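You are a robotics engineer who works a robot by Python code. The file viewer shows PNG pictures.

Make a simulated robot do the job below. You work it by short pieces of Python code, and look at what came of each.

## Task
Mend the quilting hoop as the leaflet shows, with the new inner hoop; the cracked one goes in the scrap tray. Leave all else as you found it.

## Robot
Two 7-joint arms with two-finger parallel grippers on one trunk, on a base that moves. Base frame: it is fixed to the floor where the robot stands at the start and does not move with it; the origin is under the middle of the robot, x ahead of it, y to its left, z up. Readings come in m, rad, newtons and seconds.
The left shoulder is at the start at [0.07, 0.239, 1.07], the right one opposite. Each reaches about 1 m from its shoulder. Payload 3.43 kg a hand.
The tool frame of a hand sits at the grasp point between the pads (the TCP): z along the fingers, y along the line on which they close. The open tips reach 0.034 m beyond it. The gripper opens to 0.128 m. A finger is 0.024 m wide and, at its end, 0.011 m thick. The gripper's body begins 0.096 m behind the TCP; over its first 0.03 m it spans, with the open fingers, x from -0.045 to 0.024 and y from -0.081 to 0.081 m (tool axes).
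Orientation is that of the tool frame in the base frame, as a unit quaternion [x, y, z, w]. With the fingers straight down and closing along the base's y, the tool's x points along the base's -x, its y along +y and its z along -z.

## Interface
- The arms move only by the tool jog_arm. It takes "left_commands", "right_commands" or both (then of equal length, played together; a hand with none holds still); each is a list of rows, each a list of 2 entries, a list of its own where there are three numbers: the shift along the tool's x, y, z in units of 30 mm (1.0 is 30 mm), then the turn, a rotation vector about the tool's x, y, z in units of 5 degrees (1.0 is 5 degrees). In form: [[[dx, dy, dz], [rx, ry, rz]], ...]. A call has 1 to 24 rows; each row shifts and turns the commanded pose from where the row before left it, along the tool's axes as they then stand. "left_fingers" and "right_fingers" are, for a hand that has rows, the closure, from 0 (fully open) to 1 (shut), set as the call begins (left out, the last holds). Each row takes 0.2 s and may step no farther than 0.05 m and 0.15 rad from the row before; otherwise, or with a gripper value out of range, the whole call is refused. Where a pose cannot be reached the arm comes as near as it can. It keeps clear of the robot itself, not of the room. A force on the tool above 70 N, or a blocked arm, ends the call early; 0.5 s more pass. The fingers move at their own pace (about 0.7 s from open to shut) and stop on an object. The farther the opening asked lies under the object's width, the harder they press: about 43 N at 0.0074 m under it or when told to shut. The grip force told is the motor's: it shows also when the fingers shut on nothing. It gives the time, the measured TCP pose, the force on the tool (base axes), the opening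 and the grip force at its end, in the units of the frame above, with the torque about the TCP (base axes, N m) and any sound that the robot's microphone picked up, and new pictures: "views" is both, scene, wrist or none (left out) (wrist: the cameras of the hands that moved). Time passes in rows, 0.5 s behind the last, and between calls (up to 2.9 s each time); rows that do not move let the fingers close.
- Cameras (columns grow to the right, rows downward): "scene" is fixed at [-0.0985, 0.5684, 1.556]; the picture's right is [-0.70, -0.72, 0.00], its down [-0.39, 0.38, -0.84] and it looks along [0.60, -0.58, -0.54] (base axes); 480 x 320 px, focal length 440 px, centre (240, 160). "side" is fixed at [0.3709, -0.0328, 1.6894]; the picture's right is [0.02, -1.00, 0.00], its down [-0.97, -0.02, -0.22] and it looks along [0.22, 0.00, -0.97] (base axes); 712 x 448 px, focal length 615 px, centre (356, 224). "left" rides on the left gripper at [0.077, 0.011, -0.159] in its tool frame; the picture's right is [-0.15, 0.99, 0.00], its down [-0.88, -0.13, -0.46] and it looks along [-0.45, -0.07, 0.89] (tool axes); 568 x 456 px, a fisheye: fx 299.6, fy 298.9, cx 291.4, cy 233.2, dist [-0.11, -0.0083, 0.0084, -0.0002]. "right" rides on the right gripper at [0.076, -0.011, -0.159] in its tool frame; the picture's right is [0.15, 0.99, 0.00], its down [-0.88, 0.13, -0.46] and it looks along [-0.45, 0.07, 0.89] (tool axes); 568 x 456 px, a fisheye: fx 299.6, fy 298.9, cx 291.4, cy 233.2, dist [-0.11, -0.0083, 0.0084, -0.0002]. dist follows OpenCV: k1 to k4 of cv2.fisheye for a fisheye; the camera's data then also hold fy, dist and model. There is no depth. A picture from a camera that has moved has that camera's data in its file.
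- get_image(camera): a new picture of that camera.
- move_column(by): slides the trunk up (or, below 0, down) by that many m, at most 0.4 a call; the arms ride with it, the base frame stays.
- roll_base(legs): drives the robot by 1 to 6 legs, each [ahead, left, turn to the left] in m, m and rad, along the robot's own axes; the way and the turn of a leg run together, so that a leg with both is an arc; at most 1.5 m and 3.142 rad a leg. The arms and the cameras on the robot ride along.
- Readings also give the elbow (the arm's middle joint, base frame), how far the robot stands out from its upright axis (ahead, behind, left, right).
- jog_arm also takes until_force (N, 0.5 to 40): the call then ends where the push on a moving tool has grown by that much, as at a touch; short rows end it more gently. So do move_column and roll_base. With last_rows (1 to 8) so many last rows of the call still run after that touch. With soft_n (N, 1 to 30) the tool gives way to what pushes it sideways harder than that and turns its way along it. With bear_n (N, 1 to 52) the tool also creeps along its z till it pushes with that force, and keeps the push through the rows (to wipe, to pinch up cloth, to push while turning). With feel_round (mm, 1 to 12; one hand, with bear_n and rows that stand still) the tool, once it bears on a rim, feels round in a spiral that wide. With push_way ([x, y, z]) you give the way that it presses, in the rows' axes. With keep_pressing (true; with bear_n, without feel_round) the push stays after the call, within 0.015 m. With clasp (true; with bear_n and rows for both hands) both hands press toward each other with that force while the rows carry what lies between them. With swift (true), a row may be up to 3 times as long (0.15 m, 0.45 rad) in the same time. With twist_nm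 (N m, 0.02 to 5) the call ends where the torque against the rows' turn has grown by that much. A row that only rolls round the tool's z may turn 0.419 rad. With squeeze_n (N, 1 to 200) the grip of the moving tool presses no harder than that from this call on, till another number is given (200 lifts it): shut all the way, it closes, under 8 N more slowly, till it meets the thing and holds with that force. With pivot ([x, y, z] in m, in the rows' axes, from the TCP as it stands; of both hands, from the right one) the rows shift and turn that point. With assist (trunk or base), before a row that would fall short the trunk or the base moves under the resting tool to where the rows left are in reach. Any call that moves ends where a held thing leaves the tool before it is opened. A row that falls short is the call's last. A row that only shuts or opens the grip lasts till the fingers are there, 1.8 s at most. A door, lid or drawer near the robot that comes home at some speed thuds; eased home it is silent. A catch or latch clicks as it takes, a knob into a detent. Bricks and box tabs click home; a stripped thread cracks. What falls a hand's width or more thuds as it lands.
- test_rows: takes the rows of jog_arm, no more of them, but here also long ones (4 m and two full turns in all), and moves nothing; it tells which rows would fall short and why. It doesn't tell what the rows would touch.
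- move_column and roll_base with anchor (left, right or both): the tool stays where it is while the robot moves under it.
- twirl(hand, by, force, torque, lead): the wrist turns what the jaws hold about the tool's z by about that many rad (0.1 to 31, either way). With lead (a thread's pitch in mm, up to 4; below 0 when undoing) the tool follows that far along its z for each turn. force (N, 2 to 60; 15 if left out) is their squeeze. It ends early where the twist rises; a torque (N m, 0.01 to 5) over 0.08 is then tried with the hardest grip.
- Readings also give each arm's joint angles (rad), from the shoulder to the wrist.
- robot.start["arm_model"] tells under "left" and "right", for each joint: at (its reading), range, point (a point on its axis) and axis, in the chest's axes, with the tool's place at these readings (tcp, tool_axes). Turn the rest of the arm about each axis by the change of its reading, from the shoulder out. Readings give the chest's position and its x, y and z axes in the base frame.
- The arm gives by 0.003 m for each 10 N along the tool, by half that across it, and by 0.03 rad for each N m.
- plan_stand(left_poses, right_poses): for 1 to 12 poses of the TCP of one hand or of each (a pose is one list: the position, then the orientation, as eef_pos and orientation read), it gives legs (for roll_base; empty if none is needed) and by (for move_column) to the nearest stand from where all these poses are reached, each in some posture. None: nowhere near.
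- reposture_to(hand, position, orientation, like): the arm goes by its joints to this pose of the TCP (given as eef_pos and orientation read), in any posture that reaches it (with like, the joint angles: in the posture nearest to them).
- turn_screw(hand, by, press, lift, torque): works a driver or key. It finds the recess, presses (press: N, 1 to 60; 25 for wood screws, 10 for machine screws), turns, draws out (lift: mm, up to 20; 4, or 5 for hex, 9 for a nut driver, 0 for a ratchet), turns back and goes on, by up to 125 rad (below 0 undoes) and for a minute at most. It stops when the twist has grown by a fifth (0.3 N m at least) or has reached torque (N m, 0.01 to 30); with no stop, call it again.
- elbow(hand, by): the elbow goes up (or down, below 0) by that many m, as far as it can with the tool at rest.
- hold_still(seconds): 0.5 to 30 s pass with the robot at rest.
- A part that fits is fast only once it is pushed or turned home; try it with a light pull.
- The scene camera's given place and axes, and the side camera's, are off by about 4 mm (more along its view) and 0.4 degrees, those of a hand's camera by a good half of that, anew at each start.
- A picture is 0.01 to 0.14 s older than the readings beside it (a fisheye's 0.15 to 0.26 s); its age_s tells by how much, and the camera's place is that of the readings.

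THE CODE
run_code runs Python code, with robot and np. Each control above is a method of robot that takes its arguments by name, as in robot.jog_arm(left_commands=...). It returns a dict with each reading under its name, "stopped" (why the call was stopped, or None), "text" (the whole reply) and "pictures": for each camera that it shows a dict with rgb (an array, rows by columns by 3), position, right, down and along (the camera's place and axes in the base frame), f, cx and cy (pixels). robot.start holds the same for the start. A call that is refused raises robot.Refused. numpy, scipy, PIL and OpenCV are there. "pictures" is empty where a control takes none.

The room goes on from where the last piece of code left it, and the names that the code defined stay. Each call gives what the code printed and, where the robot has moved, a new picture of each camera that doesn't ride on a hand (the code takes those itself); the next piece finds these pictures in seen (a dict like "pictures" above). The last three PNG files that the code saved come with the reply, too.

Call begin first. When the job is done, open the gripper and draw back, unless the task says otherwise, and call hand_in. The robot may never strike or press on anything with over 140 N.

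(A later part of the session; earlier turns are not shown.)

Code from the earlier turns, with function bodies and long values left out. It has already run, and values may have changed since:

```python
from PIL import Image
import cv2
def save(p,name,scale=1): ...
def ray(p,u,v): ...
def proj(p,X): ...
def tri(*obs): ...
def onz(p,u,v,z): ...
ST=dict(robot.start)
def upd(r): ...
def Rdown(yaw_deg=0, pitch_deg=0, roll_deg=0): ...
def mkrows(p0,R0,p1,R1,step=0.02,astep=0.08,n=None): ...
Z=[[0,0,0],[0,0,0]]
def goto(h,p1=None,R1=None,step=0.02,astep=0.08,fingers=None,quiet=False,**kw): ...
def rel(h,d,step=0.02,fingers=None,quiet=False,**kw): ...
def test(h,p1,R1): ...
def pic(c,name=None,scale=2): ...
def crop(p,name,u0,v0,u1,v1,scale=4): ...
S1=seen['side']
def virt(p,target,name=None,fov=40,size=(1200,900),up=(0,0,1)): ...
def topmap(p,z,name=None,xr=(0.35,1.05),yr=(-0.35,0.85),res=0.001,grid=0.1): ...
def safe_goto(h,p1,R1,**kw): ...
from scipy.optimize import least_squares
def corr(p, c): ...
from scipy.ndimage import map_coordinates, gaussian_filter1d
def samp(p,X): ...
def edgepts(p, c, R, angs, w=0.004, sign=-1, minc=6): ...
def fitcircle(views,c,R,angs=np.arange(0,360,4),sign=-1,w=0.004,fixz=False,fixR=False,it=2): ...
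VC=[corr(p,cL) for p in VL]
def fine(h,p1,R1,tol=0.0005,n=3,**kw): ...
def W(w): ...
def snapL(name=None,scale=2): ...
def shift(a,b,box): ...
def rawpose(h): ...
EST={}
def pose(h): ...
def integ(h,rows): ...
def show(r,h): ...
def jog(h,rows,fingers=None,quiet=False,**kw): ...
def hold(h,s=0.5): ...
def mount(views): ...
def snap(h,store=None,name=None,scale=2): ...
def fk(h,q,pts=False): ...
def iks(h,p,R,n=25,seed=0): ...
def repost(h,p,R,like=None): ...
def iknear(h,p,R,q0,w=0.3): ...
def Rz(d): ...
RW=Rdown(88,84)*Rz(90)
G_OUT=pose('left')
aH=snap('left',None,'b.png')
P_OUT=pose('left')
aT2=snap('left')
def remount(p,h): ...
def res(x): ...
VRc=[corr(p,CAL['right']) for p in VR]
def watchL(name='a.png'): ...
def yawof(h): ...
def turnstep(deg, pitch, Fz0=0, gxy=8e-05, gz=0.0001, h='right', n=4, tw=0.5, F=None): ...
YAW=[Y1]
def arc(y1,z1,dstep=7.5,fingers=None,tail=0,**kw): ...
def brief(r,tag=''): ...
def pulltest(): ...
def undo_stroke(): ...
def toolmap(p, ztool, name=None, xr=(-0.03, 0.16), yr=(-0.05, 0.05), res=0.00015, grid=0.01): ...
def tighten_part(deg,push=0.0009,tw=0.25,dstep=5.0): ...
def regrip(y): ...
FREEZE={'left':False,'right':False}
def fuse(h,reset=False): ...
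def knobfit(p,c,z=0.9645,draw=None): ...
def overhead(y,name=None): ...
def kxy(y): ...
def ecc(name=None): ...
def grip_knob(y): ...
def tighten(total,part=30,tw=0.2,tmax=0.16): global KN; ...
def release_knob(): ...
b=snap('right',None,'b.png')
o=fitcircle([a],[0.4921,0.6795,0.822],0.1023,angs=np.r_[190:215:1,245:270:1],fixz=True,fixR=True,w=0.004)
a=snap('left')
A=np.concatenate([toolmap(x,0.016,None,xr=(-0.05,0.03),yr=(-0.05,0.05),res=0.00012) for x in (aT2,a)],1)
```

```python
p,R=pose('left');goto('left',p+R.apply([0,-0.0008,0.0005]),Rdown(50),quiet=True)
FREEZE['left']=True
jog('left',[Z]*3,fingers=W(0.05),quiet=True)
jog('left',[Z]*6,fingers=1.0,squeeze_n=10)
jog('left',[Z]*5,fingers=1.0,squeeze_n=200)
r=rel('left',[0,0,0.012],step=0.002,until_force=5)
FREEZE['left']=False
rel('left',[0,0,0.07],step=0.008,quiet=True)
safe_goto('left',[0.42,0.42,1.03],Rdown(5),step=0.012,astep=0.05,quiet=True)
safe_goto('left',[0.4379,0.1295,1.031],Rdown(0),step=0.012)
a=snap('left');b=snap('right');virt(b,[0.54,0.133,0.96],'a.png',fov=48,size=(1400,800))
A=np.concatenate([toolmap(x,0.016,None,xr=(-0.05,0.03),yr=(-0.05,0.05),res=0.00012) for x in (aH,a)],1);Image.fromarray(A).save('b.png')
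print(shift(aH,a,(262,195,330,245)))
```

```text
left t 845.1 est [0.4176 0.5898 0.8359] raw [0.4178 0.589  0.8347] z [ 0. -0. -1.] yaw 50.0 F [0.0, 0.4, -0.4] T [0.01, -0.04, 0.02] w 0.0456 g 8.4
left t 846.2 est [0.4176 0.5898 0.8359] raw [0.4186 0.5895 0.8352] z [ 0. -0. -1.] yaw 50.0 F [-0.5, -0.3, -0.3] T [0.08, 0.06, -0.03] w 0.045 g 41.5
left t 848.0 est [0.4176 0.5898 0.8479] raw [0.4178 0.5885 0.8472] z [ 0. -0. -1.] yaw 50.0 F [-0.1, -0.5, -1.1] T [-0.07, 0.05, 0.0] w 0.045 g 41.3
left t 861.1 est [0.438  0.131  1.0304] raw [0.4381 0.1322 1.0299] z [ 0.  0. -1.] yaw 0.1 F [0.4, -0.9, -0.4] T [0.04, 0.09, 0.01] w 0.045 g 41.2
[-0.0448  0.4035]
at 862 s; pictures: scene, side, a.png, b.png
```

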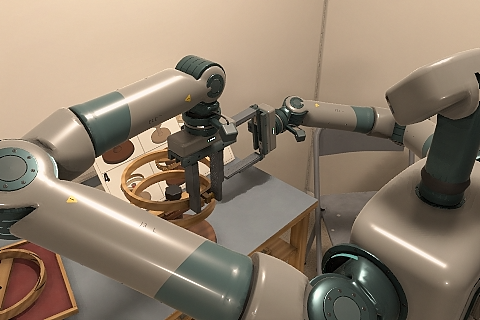

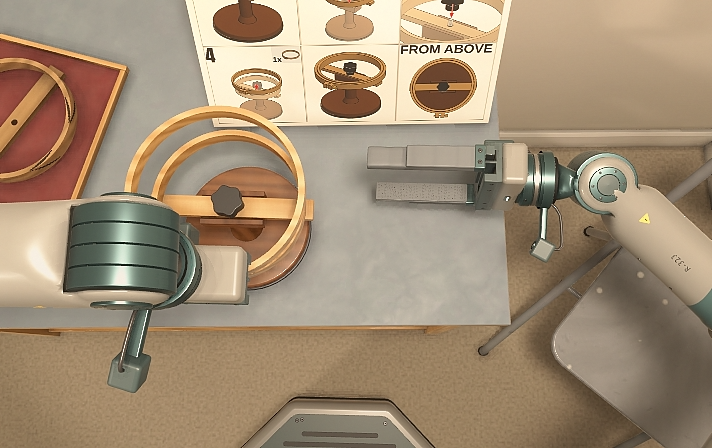

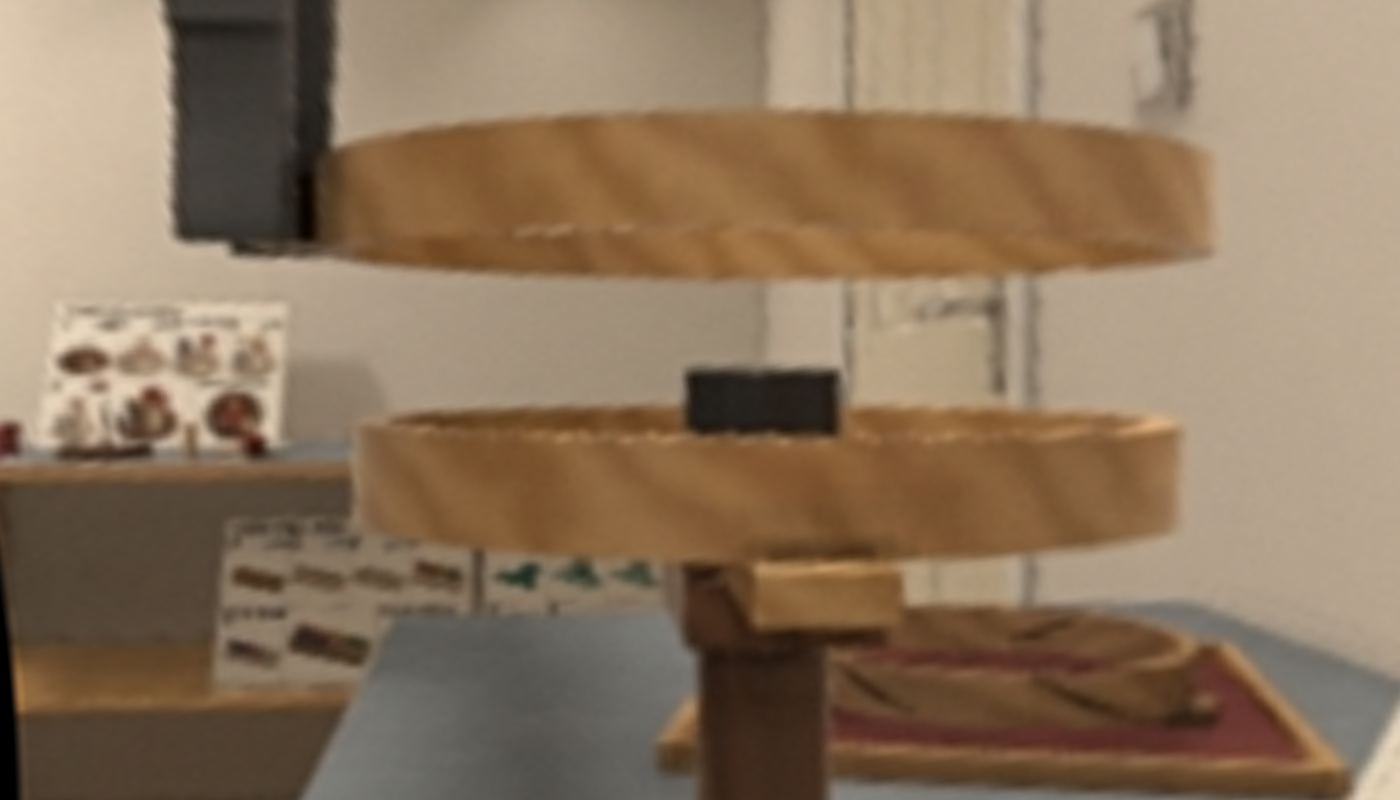

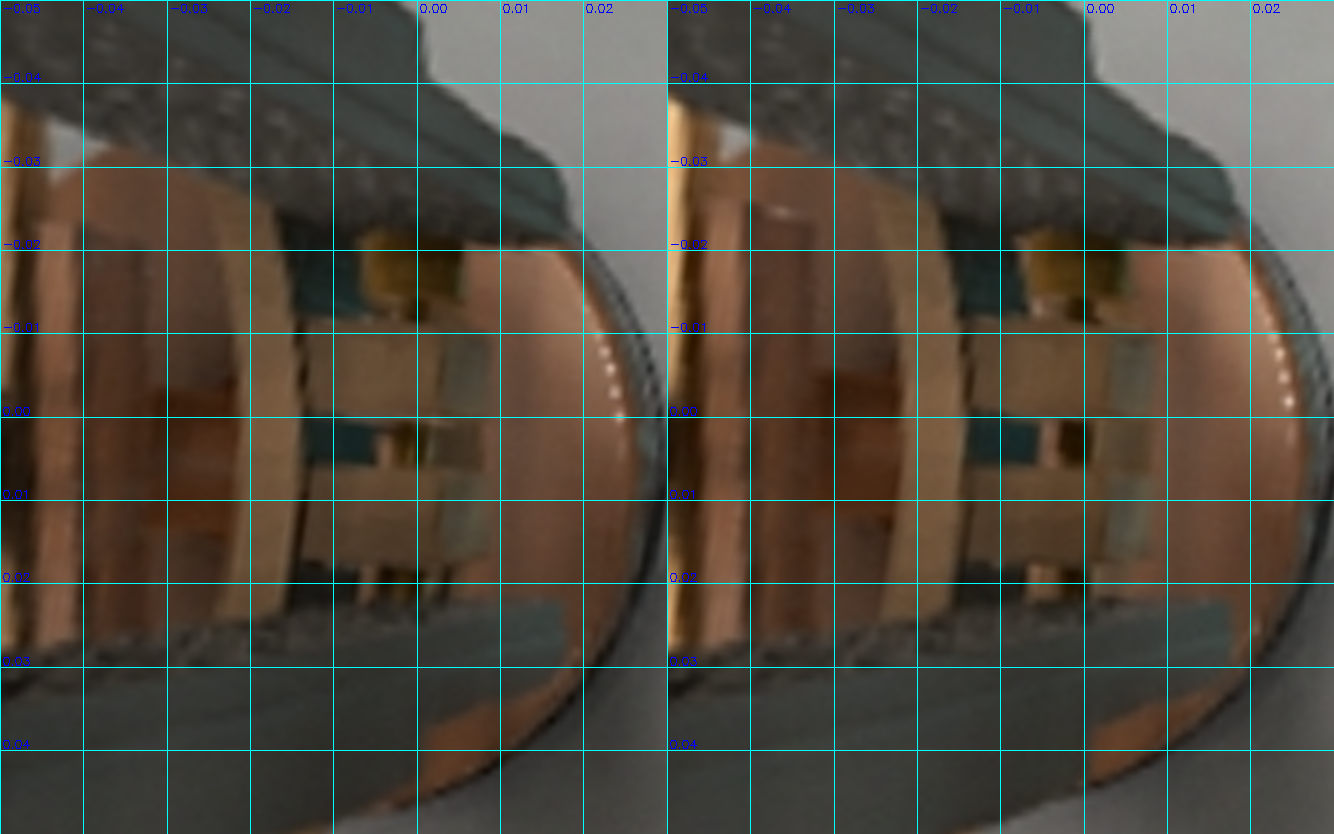

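```python
def res(c):
    q=corr(S1,c);out=[c[:3]/0.004,c[3:]/0.007]
    for X,uv in (([0.6002,-0.1118,0.810],(414,200.6)),([0.4226,-0.2511,0.80],(510,324)),([0.5555,0.1325,0.965],(226.3,200.2)),([0.7264,-0.2248,0.8083],(488.5,122.5))):
        out.append((proj(q,X)[0]-uv)/0.7)
    return np.concatenate(out)
s=least_squares(res,np.zeros(6),x_scale=0.001);cS=s.x;print(cS,s.fun[6:].round(1))
print('start',fitcircle([corr(S1,cS)],[0.5553,0.1327,0.956],0.1023,angs=np.r_[-40:135:2],fixz=True,w=0.004))
def sidefit(ztop,name=None):
    S=corr(pic('side'),cS)
    o1=fitcircle([S],[0.555,0.133,ztop],0.1023,angs=np.r_[-30:100:2],fixz=True,fixR=True,w=0.004)
    o2=fitcircle([S],[0.555,0.133,ztop],0.096,angs=np.r_[-160:-60:2],sign=1,fixz=True,fixR=True,w=0.004)
    print('outer',o1,o2)
    if name:
        im=topmap(S,ztop,None,xr=(0.43,0.68),yr=(0.0,0.26),res=0.00025,grid=0)
        for R_ in (0.1023,0.096): cv2.circle(im,(int((0.26-o1[0][1])/0.00025),int((0.68-o1[0][0])/0.00025)),int(R_/0.00025),(0,0,255),1)
        Image.fromarray(im).save(name)
    return S
S=sidefit(pose('left')[0][2]-0.014,'a.png')
print('inner',fitcircle([S],[0.555,0.131,0.956],0.0953,angs=np.r_[-30:80:2],fixz=True,fixR=True,w=0.004))
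im=topmap(S,0.956,None,xr=(0.43,0.68),yr=(0.0,0.26),res=0.00025,grid=0)
for R_ in (0.0953,0.088): cv2.circle(im,(int((0.26-0.1309)/0.00025),int((0.68-0.5547)/0.00025)),int(R_/0.00025),(0,0,255),1)
Image.fromarray(im).save('b.png')
```

```text
[-0.0016  0.001  -0.0047 -0.0077 -0.0007  0.0003] [ 0.3  0.1  0.6  0.4 -0.5 -0.4 -0.4  0. ]
start (array([0.5556, 0.1326, 0.956 , 0.1032]), 88, 0.14)
outer (array([0.5545, 0.1353, 1.0164, 0.1023]), 62, 0.14) (array([0.5537, 0.1343, 1.0164, 0.096 ]), 32, 1.38)
inner (array([0.5549, 0.132 , 0.956 , 0.0953]), 55, 0.13)
at 862 s; pictures: a.png, b.png
```

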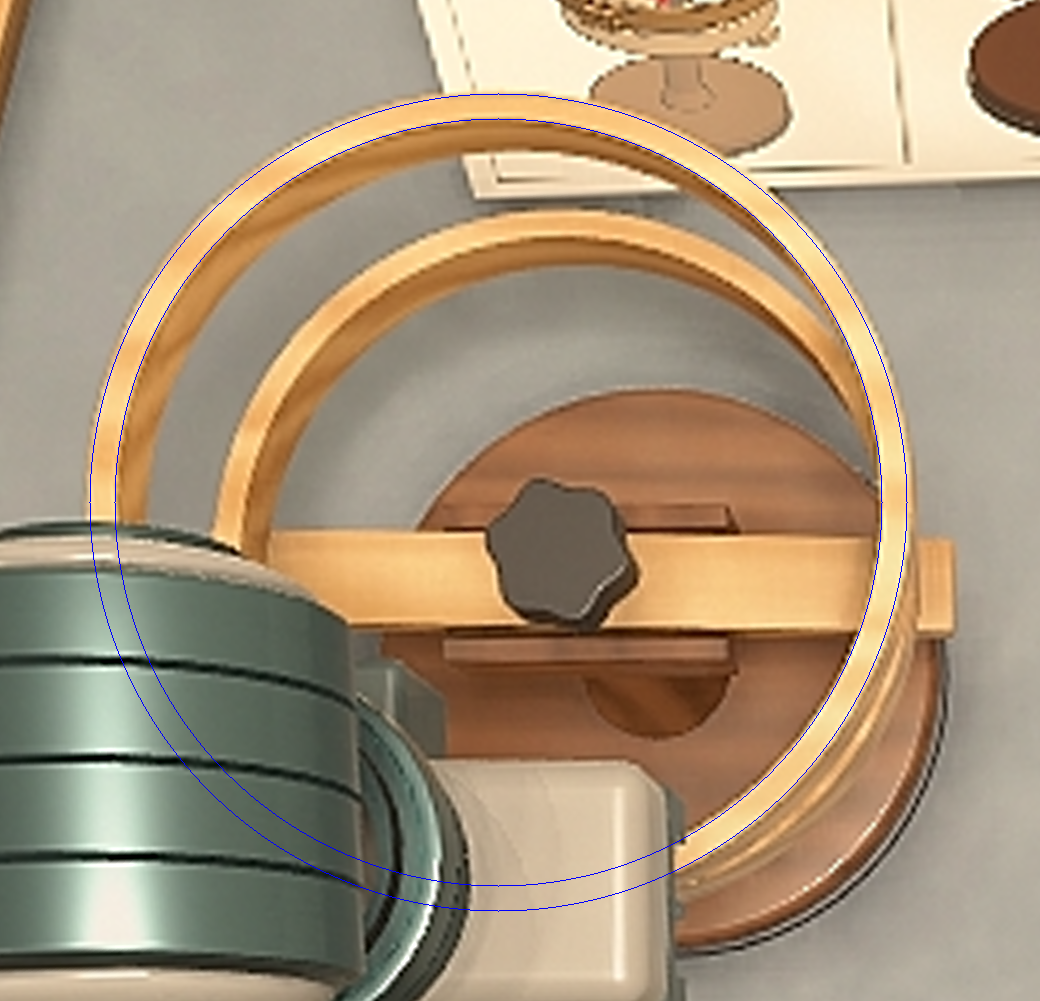

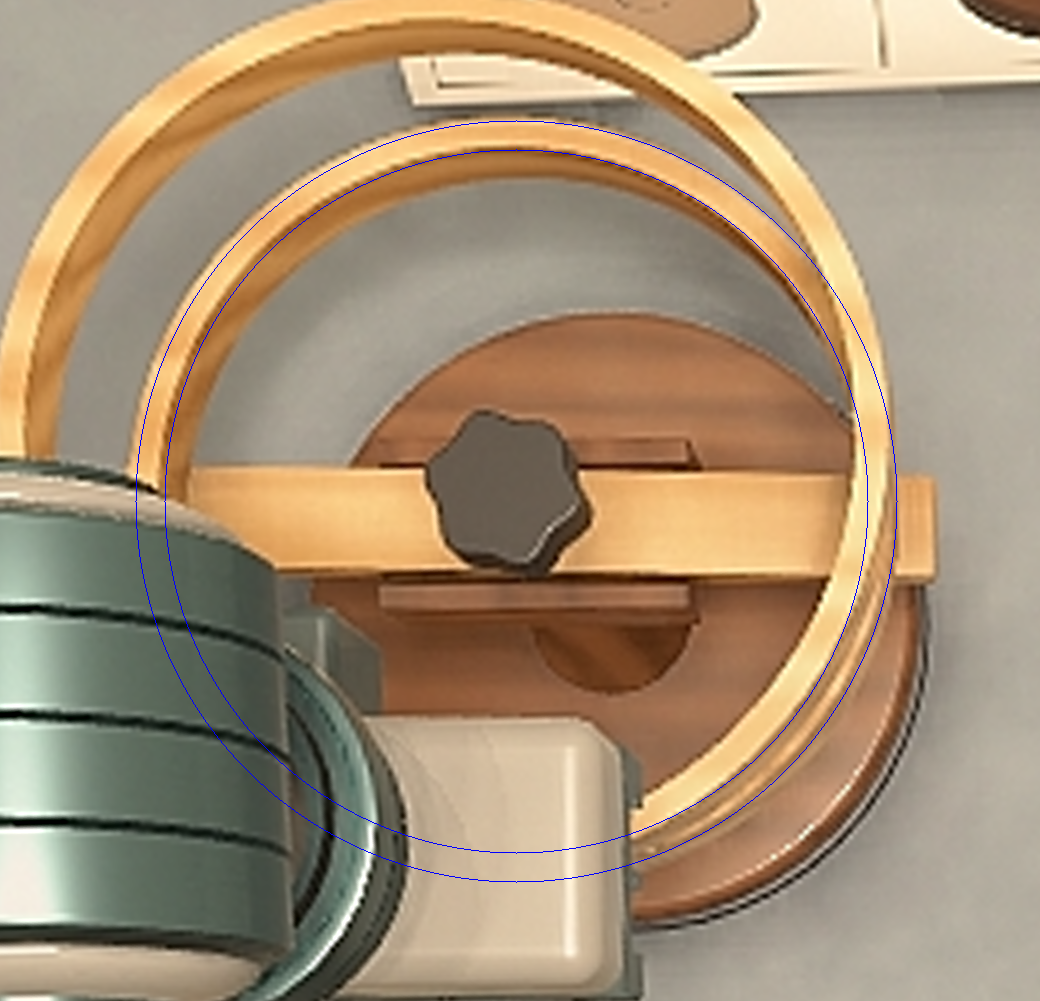

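```python
FREEZE['left']=True
p,R=pose('left');p1=p+[0.0003,-0.0033,0]
goto('left',p1,R,quiet=True)
goto('left',[p1[0],p1[1],0.9975],R,step=0.004,until_force=3)
upd(robot.hold_still(seconds=0.5))
S=sidefit(pose('left')[0][2]-0.014,'b.png')
b=snap('right');virt(b,[0.545,0.133,0.96],'a.png',fov=42,size=(1500,500));
```

```text
left t 865.1 est [0.4383 0.1277 0.9975] raw [0.4387 0.1265 0.9975] z [ 0.  0. -1.] yaw 0.1 F [-0.2, 0.0, -0.6] T [0.0, 0.09, -0.02] w 0.045 g 41.3
outer (array([0.5554, 0.1301, 0.9835, 0.1023]), 64, 0.12) (array([0.5498, 0.1379, 0.9835, 0.096 ]), 36, 0.53)
at 866 s; pictures: scene, side, b.png, a.png
```

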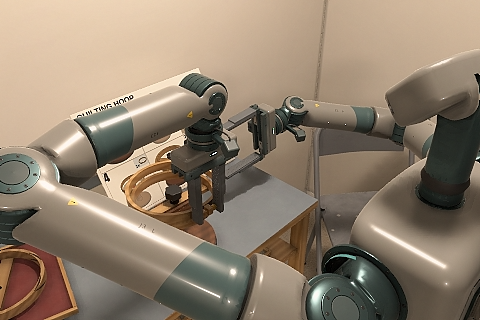

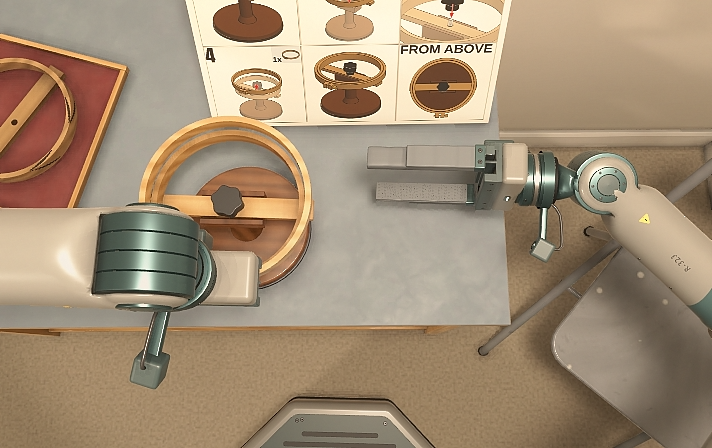

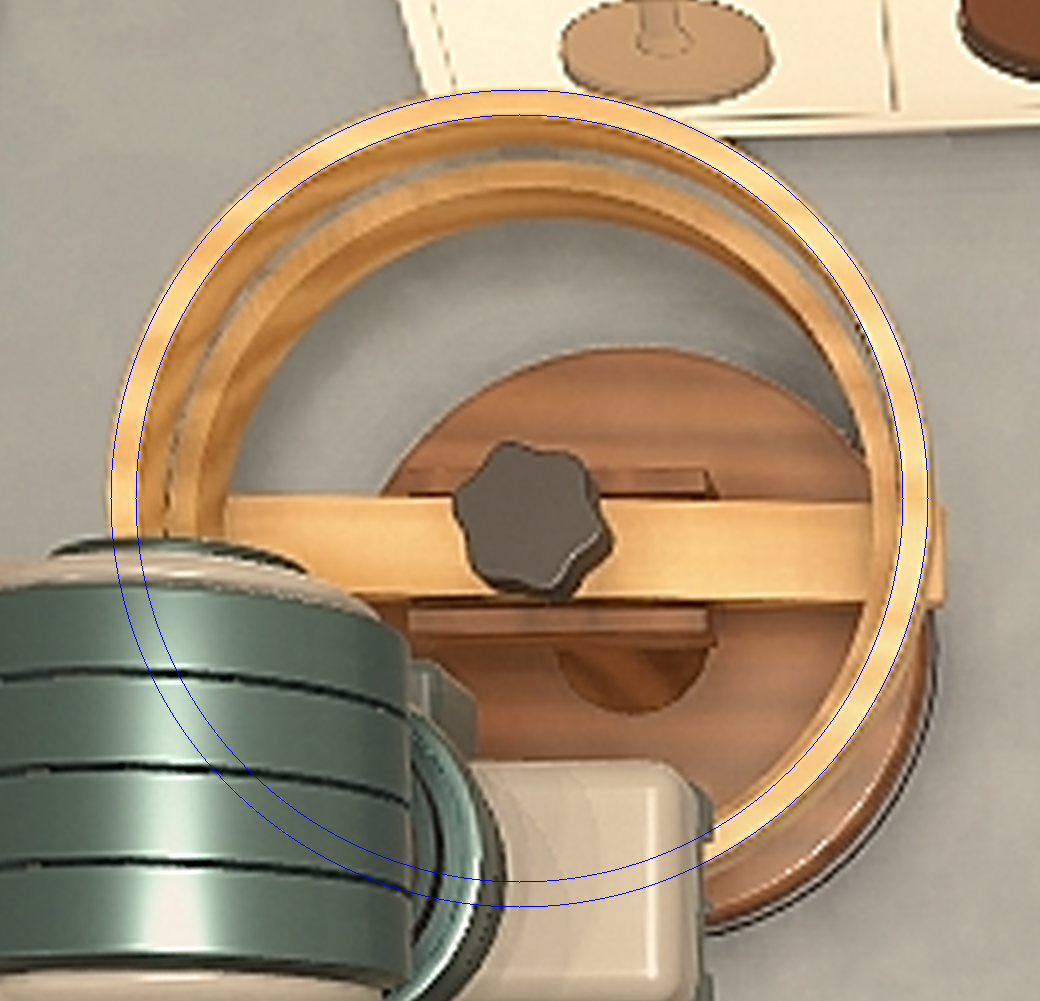

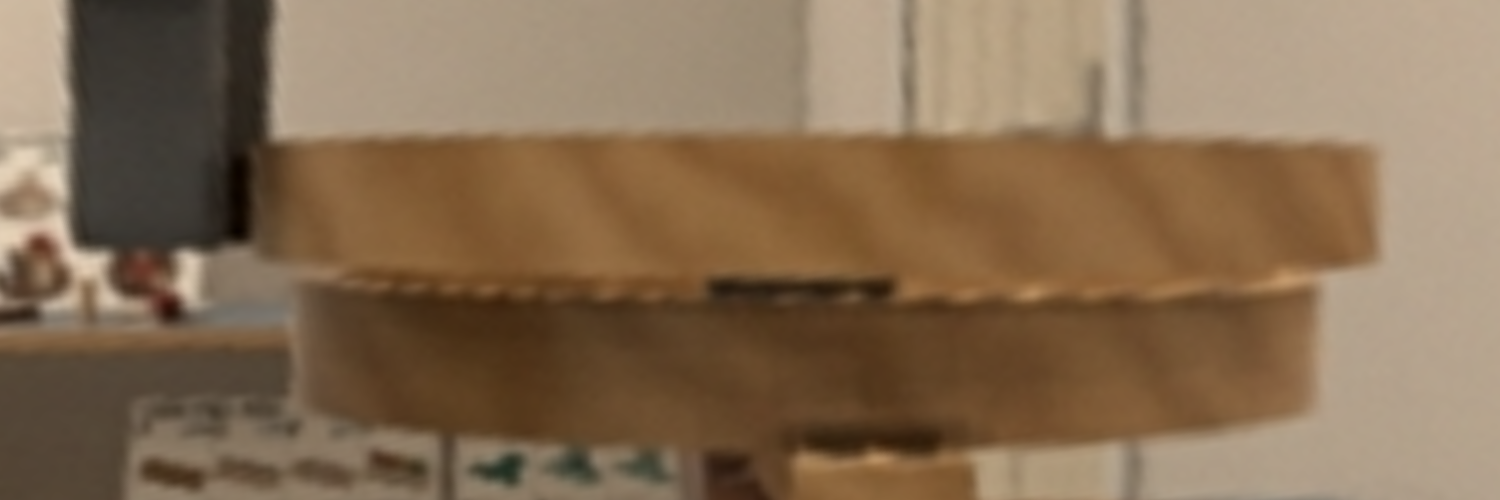

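```python
def silh(b,z,R_):
    # centre offset along x (at y=0.131) from both silhouette edges at height z
    o=b['position'];c=np.array([0.555,0.131]);d=c-o[:2];D=np.linalg.norm(d);a0=np.arctan2(d[1],d[0]);al=np.arcsin(R_/D);T=np.sqrt(D*D-R_*R_);out=[]
    for sgn in (1,-1):
        aa=a0+sgn*(al+np.arange(-0.014,0.014,0.0002));prof=0
        for dz in np.arange(-0.005,0.0051,0.001):
            s_=samp(b,np.c_[o[0]+T*np.cos(aa),o[1]+T*np.sin(aa),np.full(len(aa),z+dz)]);prof=prof+(s_[:,0]-s_[:,2])/(s_.sum(1)+1)
        out.append(aa[np.argmin(np.gradient(gaussian_filter1d(prof,6)))])
    return round(-(np.mean(out)-a0)*D*1000,2),round(np.sin((out[0]-out[1])/2)*D*1000,1)
def meas(name=None):
    upd(robot.hold_still(seconds=0.5));zt=pose('left')[0][2]-0.014
    S=corr(pic('side'),cS)
    o1=fitcircle([S],[0.555,0.132,zt],0.1023,angs=np.r_[-30:100:2],fixz=True,fixR=True,w=0.004)
    b=snap('right');print('side: outer-inner mm',((o1[0][:2]-[0.5549,0.1320])*1000).round(2),'right cam: outer',silh(b,zt-0.011,0.1035),'inner',silh(b,0.943,0.0953))
    if name: virt(b,[0.545,0.133,0.96],name,fov=42,size=(1500,500))
meas()
rel('left',[-0.0009,0.0016,-0.002],step=0.001)
meas('a.png')
```

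```text
side: outer-inner mm [ 0.55 -1.89] right cam: outer (np.float64(-0.26), np.float64(104.0)) inner (np.float64(0.89), np.float64(92.9))
left t 868.1 est [0.4374 0.1293 0.9955] raw [0.4381 0.1286 0.9931] z [ 0.  0. -1.] yaw 0.1 F [0.1, 0.8, 0.1] T [-0.02, 0.05, -0.04] w 0.045 g 41.1
side: outer-inner mm [-1.17 -0.61] right cam: outer (np.float64(-2.12), np.float64(103.7)) inner (np.float64(0.74), np.float64(92.9))
at 869 s; pictures: scene, side, a.png
```

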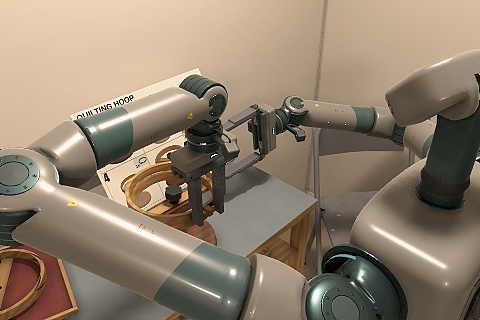

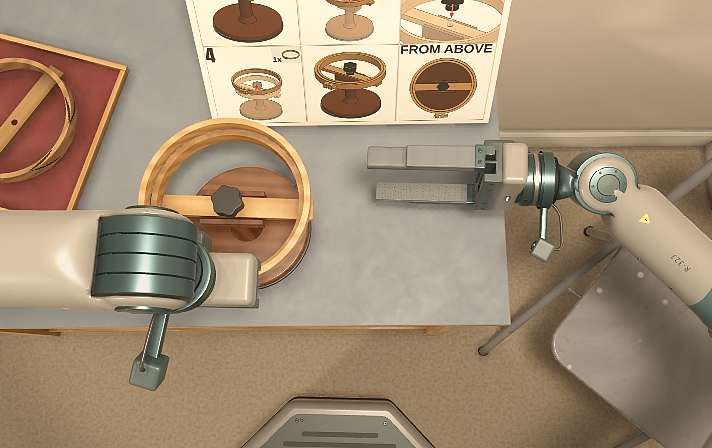

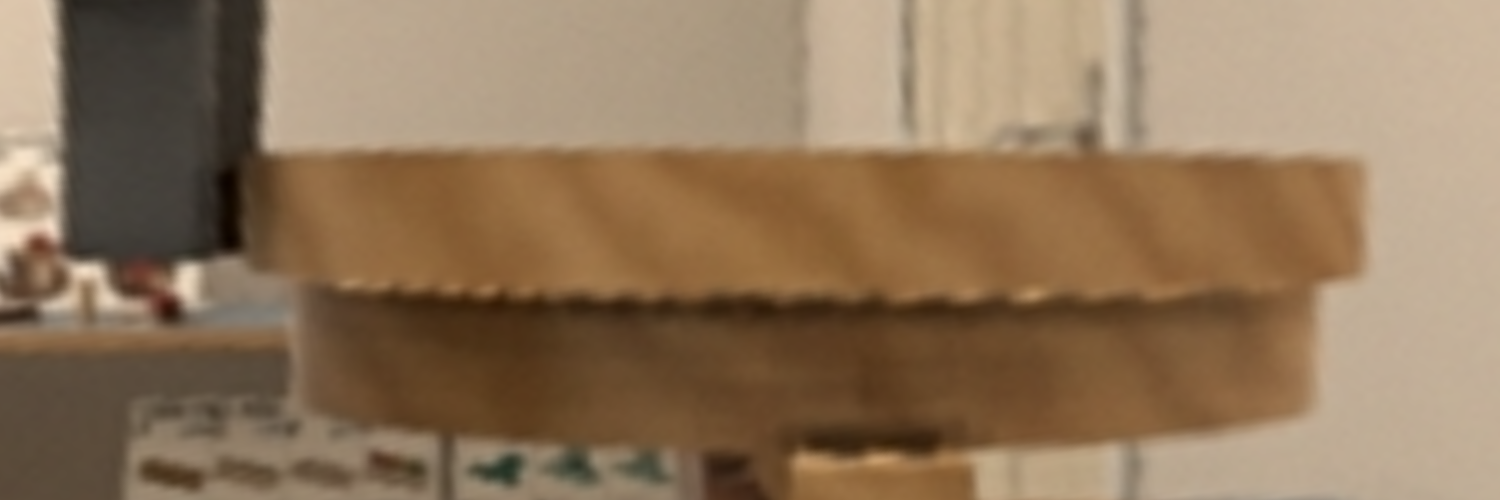

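```python
rel('left',[0.0005,0.0005,-0.001],step=0.001,quiet=True)
meas()
r=rel('left',[0,0,-0.006],step=0.0006,until_force=2.5)
hold('left',1)
meas('a.png')
```

```text
side: outer-inner mm [-1.17  0.19] right cam: outer (np.float64(-2.27), np.float64(103.4)) inner (np.float64(0.82), np.float64(93.0))
left t 873.6 est [0.4379 0.1298 0.9885] raw [0.4394 0.1298 0.9878] z [ 0.  0. -1.] yaw 0.1 F [0.3, 0.1, -0.4] T [0.03, 0.06, 0.01] w 0.045 g 41.3
left t 874.6 est [0.4379 0.1298 0.9885] raw [0.4394 0.1298 0.9877] z [ 0.  0. -1.] yaw 0.1 F [-0.3, -0.1, -0.7] T [-0.01, 0.07, 0.01] w 0.045 g 41.1
side: outer-inner mm [0.68 0.39] right cam: outer (np.float64(-0.89), np.float64(103.5)) inner (np.float64(0.67), np.float64(92.9))
at 876 s; pictures: scene, side, a.png
```

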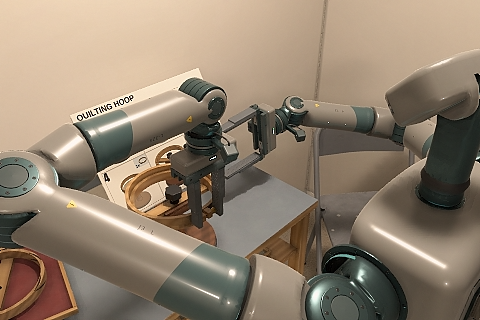

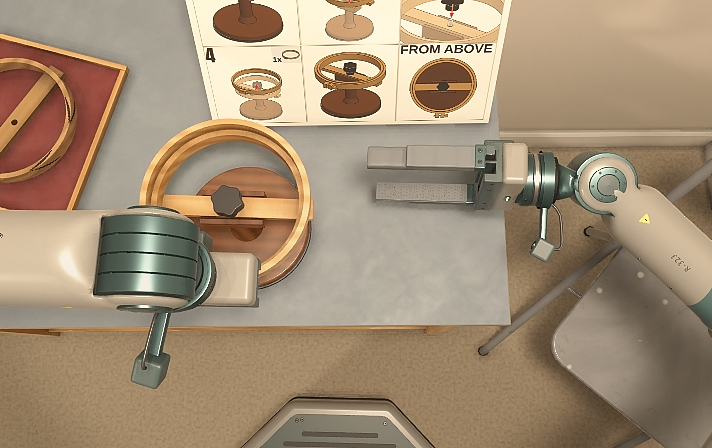

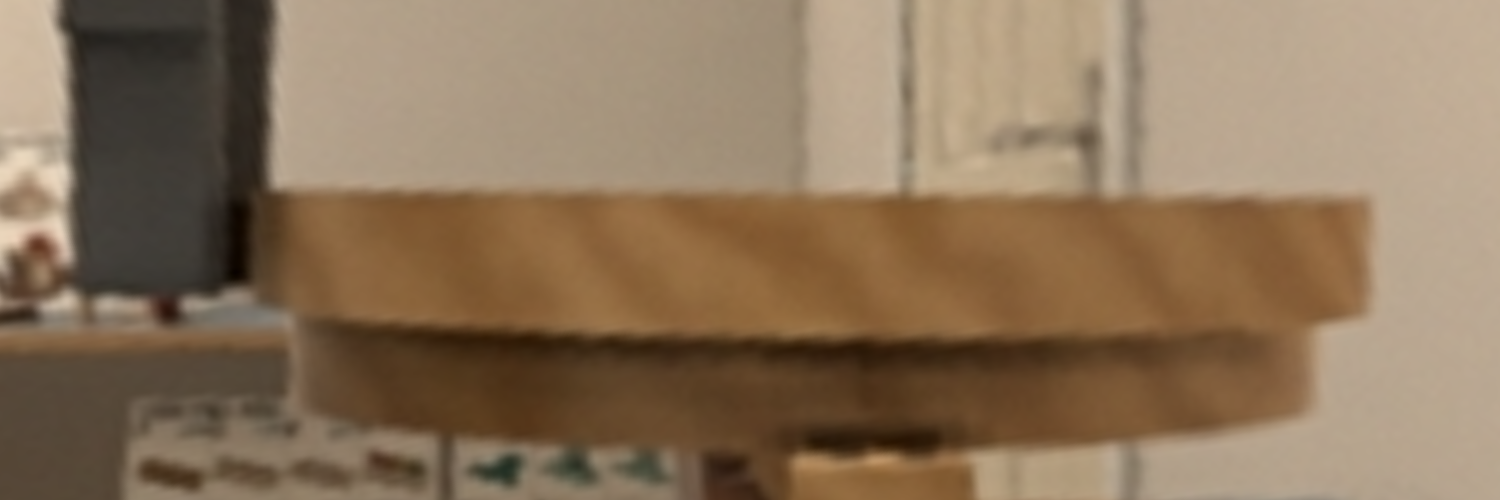

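```python
r=rel('left',[0,0,-0.012],step=0.0008,until_force=3)
if not r['stopped']:
    for i in range(7):
        p,R=pose('left');r=jog('left',mkrows(p,R,p-[0,0,0.0012],R,n=2)+[Z]*5,until_force=3)
        if r['stopped'] or r['left_force'][2]>1.2 or r['left_ft_torque'][1]<-0.12: break
b=snap('right');virt(b,[0.545,0.133,0.95],'a.png',fov=42,size=(1500,500));
```

```text
left t 879.2 est [0.4379 0.1298 0.9765] raw [0.4389 0.1283 0.9767] z [ 0.  0. -1.] yaw 0.1 F [0.7, 0.5, -0.2] T [-0.03, 0.09, 0.02] w 0.045 g 41.2
left t 880.9 est [0.4379 0.1298 0.9753] raw [0.4397 0.1304 0.974 ] z [ 0.  0. -1.] yaw 0.1 F [-0.6, 0.4, -0.4] T [0.01, 0.11, -0.02] w 0.045 g 40.8
left t 882.5 est [0.4379 0.1298 0.9741] raw [0.4387 0.1283 0.9749] z [ 0.  0. -1.] yaw 0.1 F [-0.7, -0.4, -0.7] T [-0.01, 0.08, 0.04] w 0.045 g 41.1
left t 884.0 est [0.4379 0.1298 0.9729] raw [0.4398 0.1287 0.9743] z [ 0.  0. -1.] yaw 0.1 F [-1.2, 0.0, 0.1] T [-0.03, 0.07, -0.04] w 0.045 g 40.6
left t 885.6 est [0.4379 0.1298 0.9717] raw [0.4388 0.1296 0.972 ] z [ 0.  0. -1.] yaw 0.1 F [0.1, 0.0, -1.5] T [0.0, 0.07, 0.02] w 0.045 g 41.8
left t 887.2 est [0.4379 0.1298 0.9705] raw [0.4381 0.1311 0.9713] z [ 0.  0. -1.] yaw 0.1 F [0.3, -0.7, -1.0] T [-0.05, 0.02, -0.08] w 0.045 g 41.3
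left t 888.9 est [0.4379 0.1298 0.9693] raw [0.4371 0.1301 0.9685] z [ 0.  0. -1.] yaw 0.1 F [0.4, 1.1, 0.8] T [-0.06, -0.14, 0.05] w 0.045 g 41.1
at 889 s; pictures: scene, side, a.png
```

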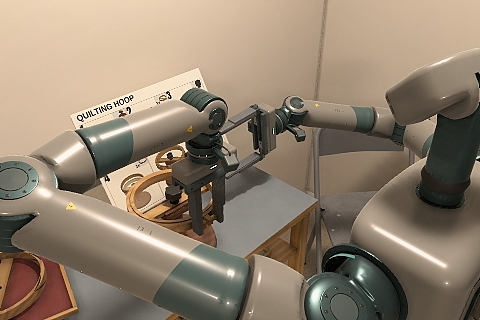

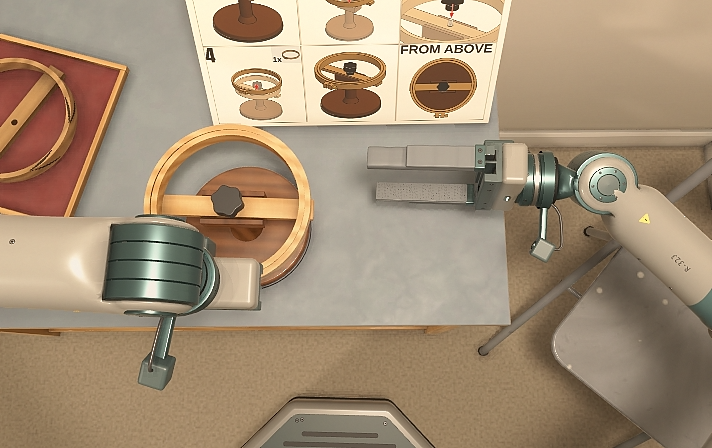

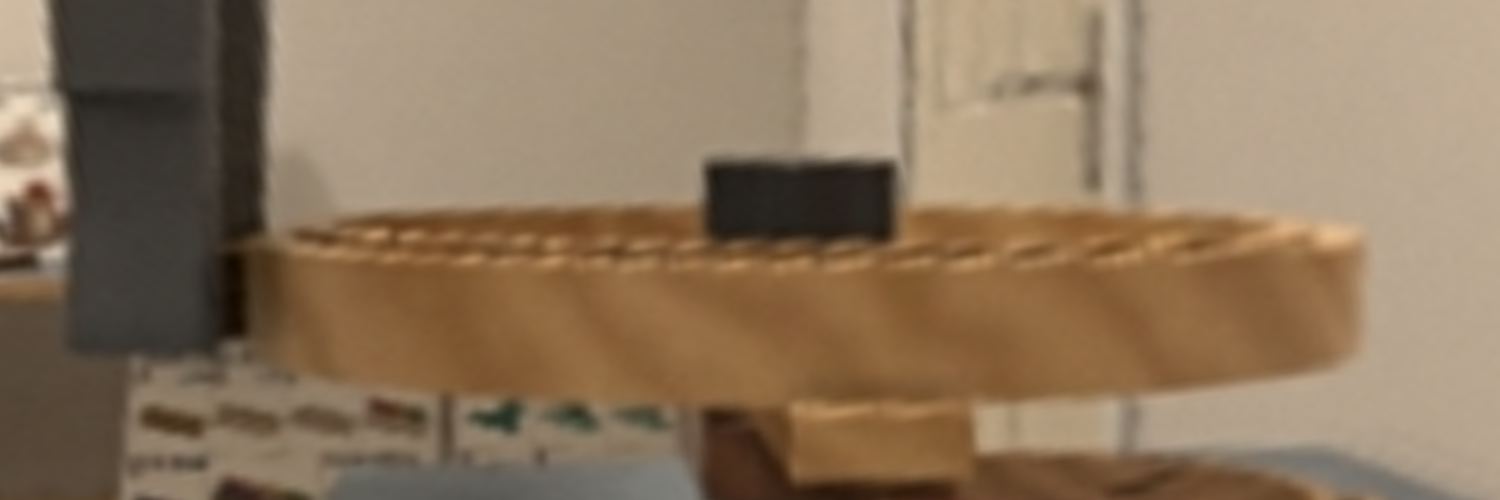

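```python
jog('left',[Z]*4,fingers=W(0.07))
rel('left',[-0.004,0,0.05],step=0.005,until_force=4)
FREEZE['left']=False;EST['left']['v']=1.
b=snap('right');A=np.concatenate([virt(x,[0.545,0.133,0.95],None,fov=42,size=(1500,450))['rgb'] for x in (VRc[0],b)],0);Image.fromarray(A).save('a.png')
rel('left',[0,0,0.035],quiet=True)
safe_goto('left',[0.60,0.135,1.05],Rdown(0),fingers=0.0)
a=snap('left',None,'b.png')
print(fitcircle([a],[0.555,0.131,0.956],0.1023,fixz=True,w=0.005,it=3),fitcircle([a],[0.555,0.131,0.934],0.088,sign=1,fixz=True,w=0.005,it=3))
A=np.concatenate([topmap(x,0.956,None,xr=(0.42,0.68),yr=(0.01,0.26),res=0.00035,grid=0) for x in (VC[1],a)],1);Image.fromarray(A).save('c.png')
```

```text
left t 890.5 est [0.4379 0.1298 0.9693] raw [0.4387 0.1304 0.9695] z [ 0.  0. -1.] yaw 0.1 F [0.0, -0.2, 0.1] T [0.0, -0.01, 0.01] w 0.07 g 0.1
left t 893.2 est [0.4339 0.1298 1.0193] raw [0.4351 0.1295 1.0177] z [ 0.  0. -1.] yaw 0.1 F [0.0, 0.4, 0.3] T [-0.01, -0.02, 0.0] w 0.07 g 0.0
left t 897.1 est [0.6008 0.1355 1.05  ] raw [0.6017 0.1361 1.05  ] z [-0.  0. -1.] yaw 0.0 F [-0.3, 0.1, -0.2] T [0.01, 0.0, 0.01] w 0.1279 g 0.0
(array([0.5544, 0.1327, 0.956 , 0.1029]), 82, 0.19) (array([0.5543, 0.1312, 0.934 , 0.0886]), 84, 0.1)
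at 898 s; pictures: scene, side, a.png, b.png, c.png
```

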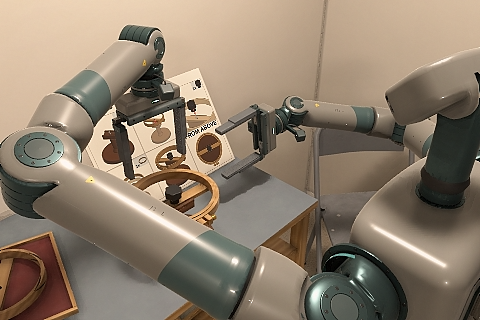

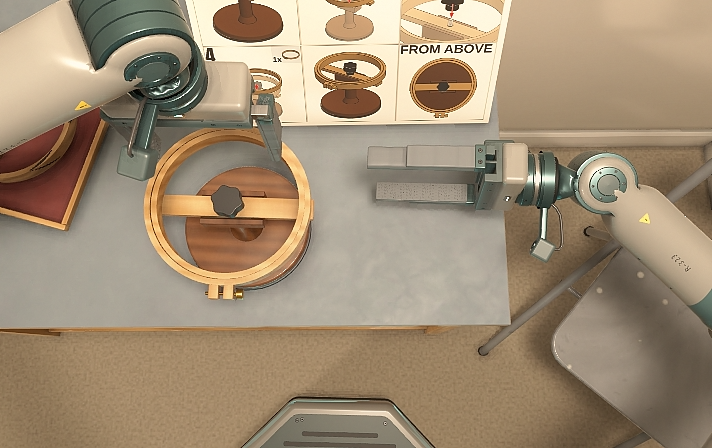

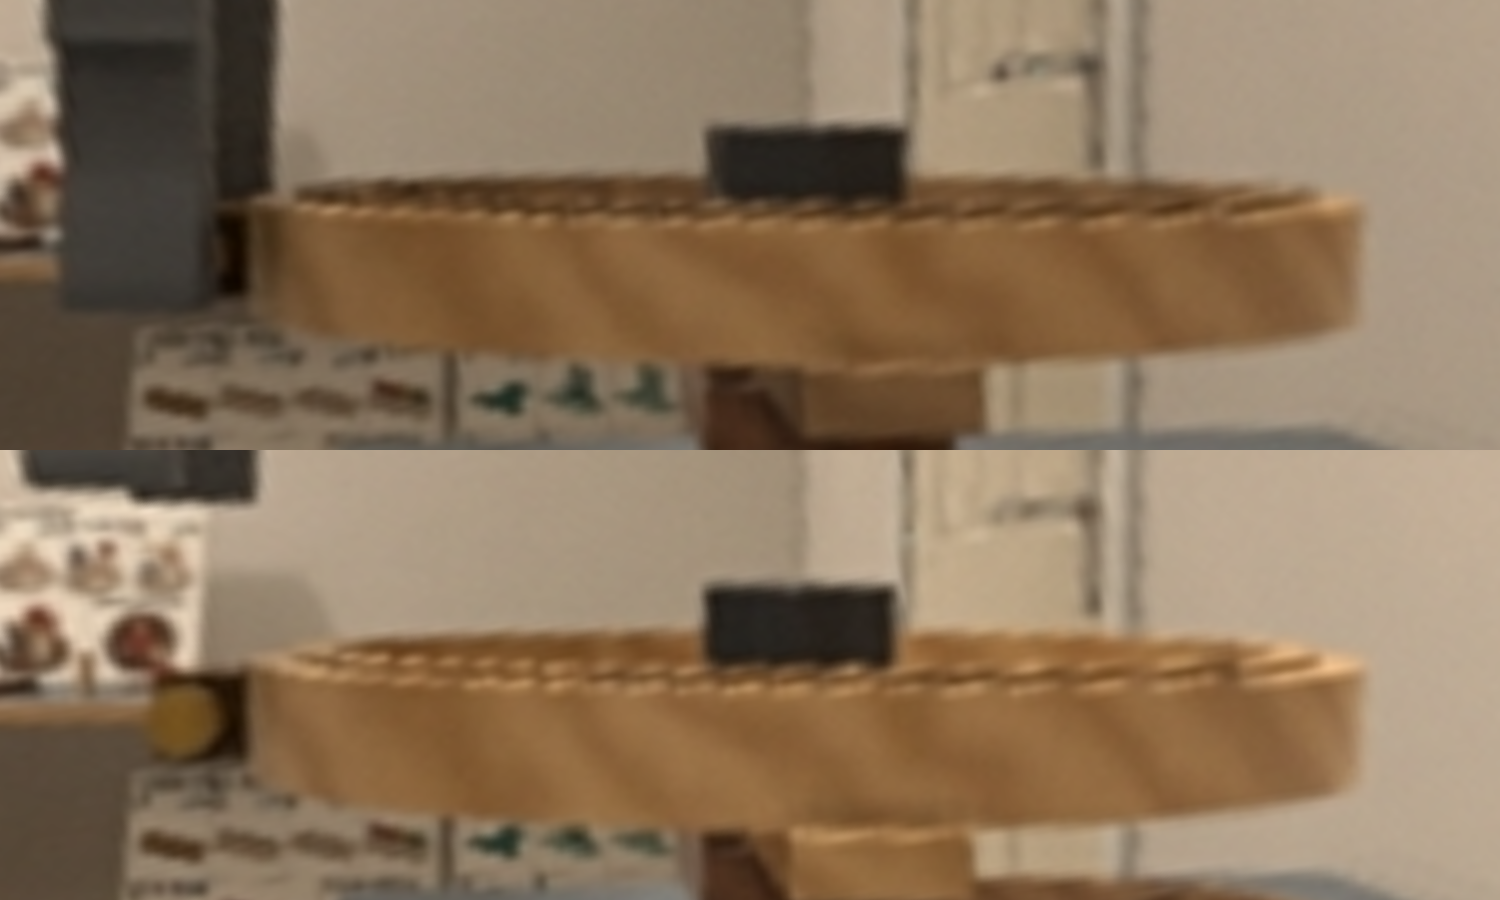

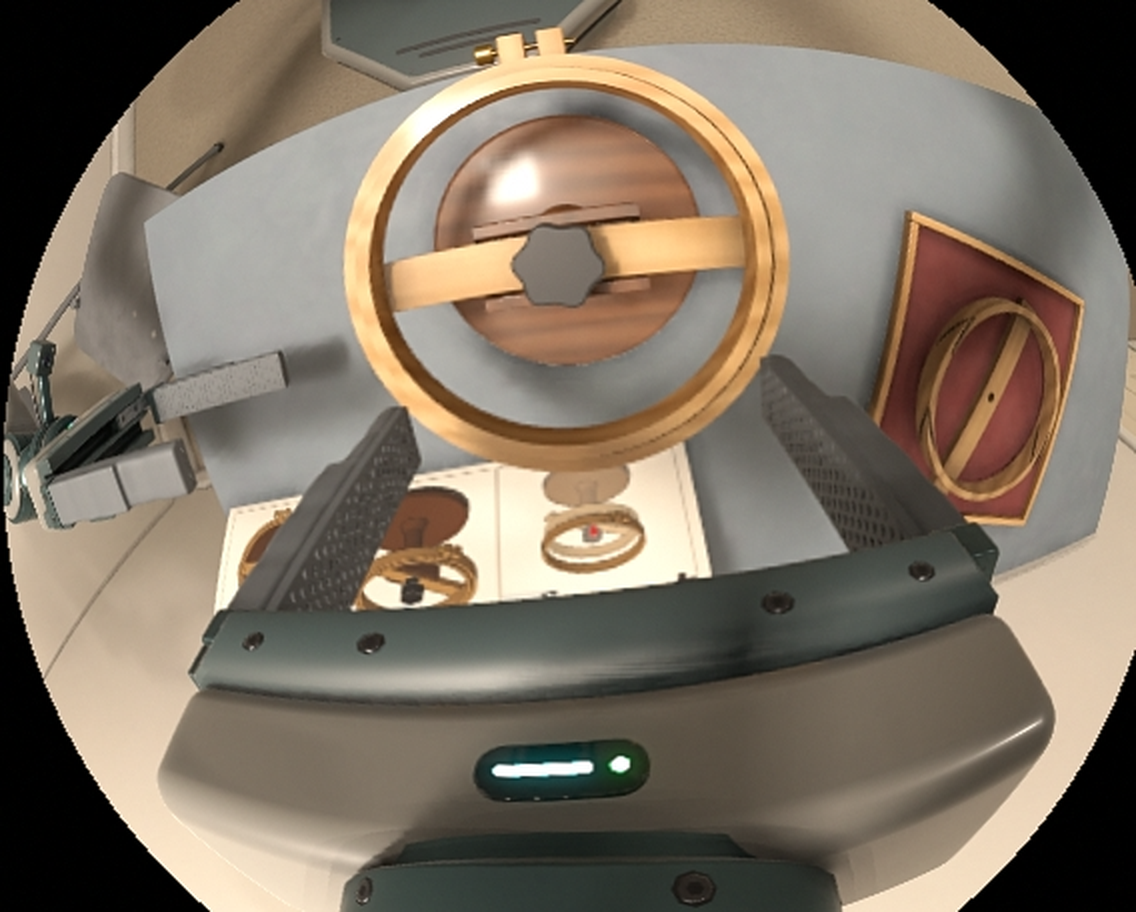

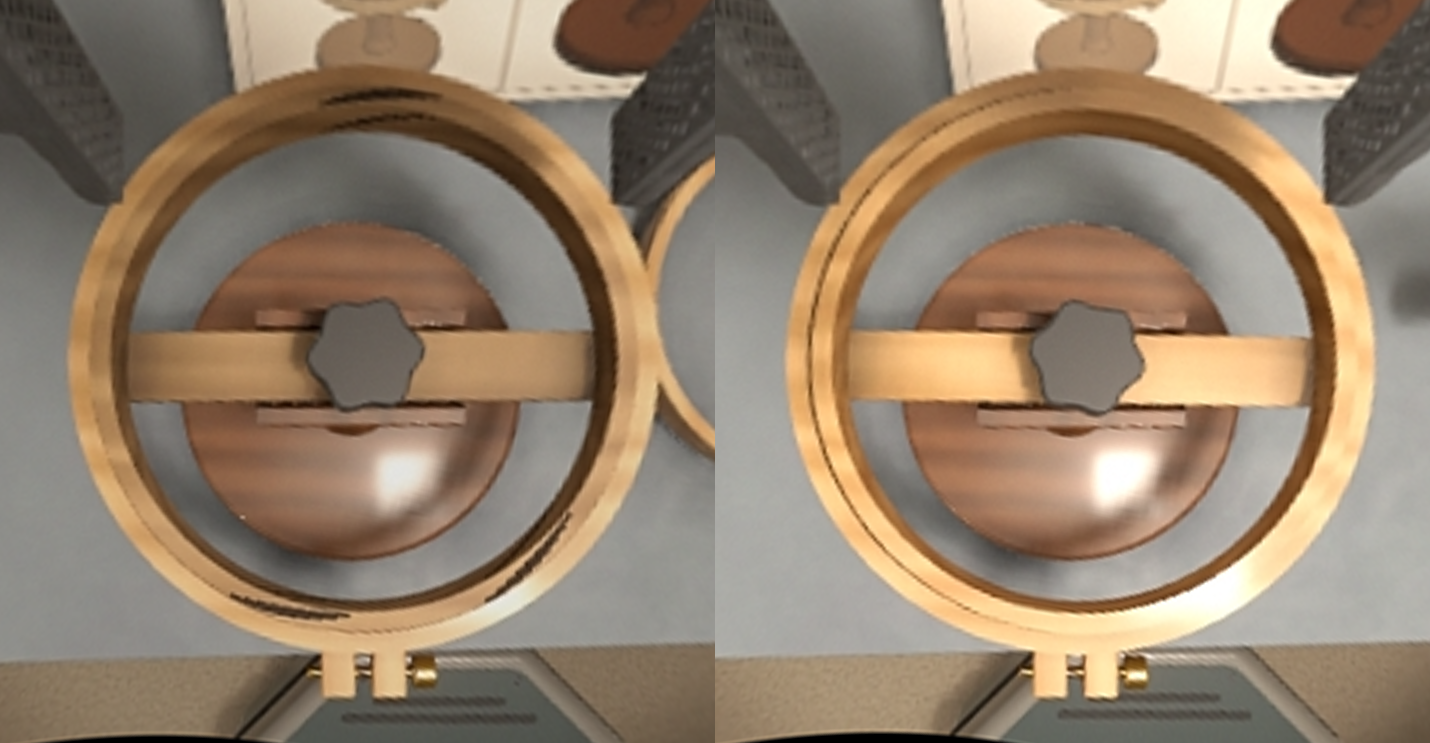

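```python
safe_goto('right',[0.56,-0.16,1.06],RW,quiet=True)
safe_goto('right',[0.48,-0.38,1.10],Rdown(0),fingers=0.0)
safe_goto('left',[0.50,0.25,1.12],Rdown(0),quiet=True)
safe_goto('left',[0.42,0.42,1.13],Rdown(10),fingers=0.0)
upd(robot.hold_still(seconds=3))
a=snap('left',None,'b.png')
S=pic('side');A=np.concatenate([S1['rgb'],S['rgb']],0);Image.fromarray(A).save('a.png')
```

```text
right t 904.5 est [ 0.4801 -0.3795  1.0995] raw [ 0.4803 -0.379   1.0988] z [ 0.001 -0.001 -1.   ] yaw -0.0 F [0.4, -0.7, 0.6] T [-0.01, -0.01, -0.02] w 0.1279 g 0.1
left t 909.5 est [0.4204 0.4198 1.1308] raw [0.4209 0.4194 1.1321] z [ 0.  0. -1.] yaw 10.0 F [0.2, 0.3, -0.6] T [-0.02, -0.01, -0.01] w 0.1279 g 0.1
at 913 s; pictures: scene, side, b.png, a.png
```

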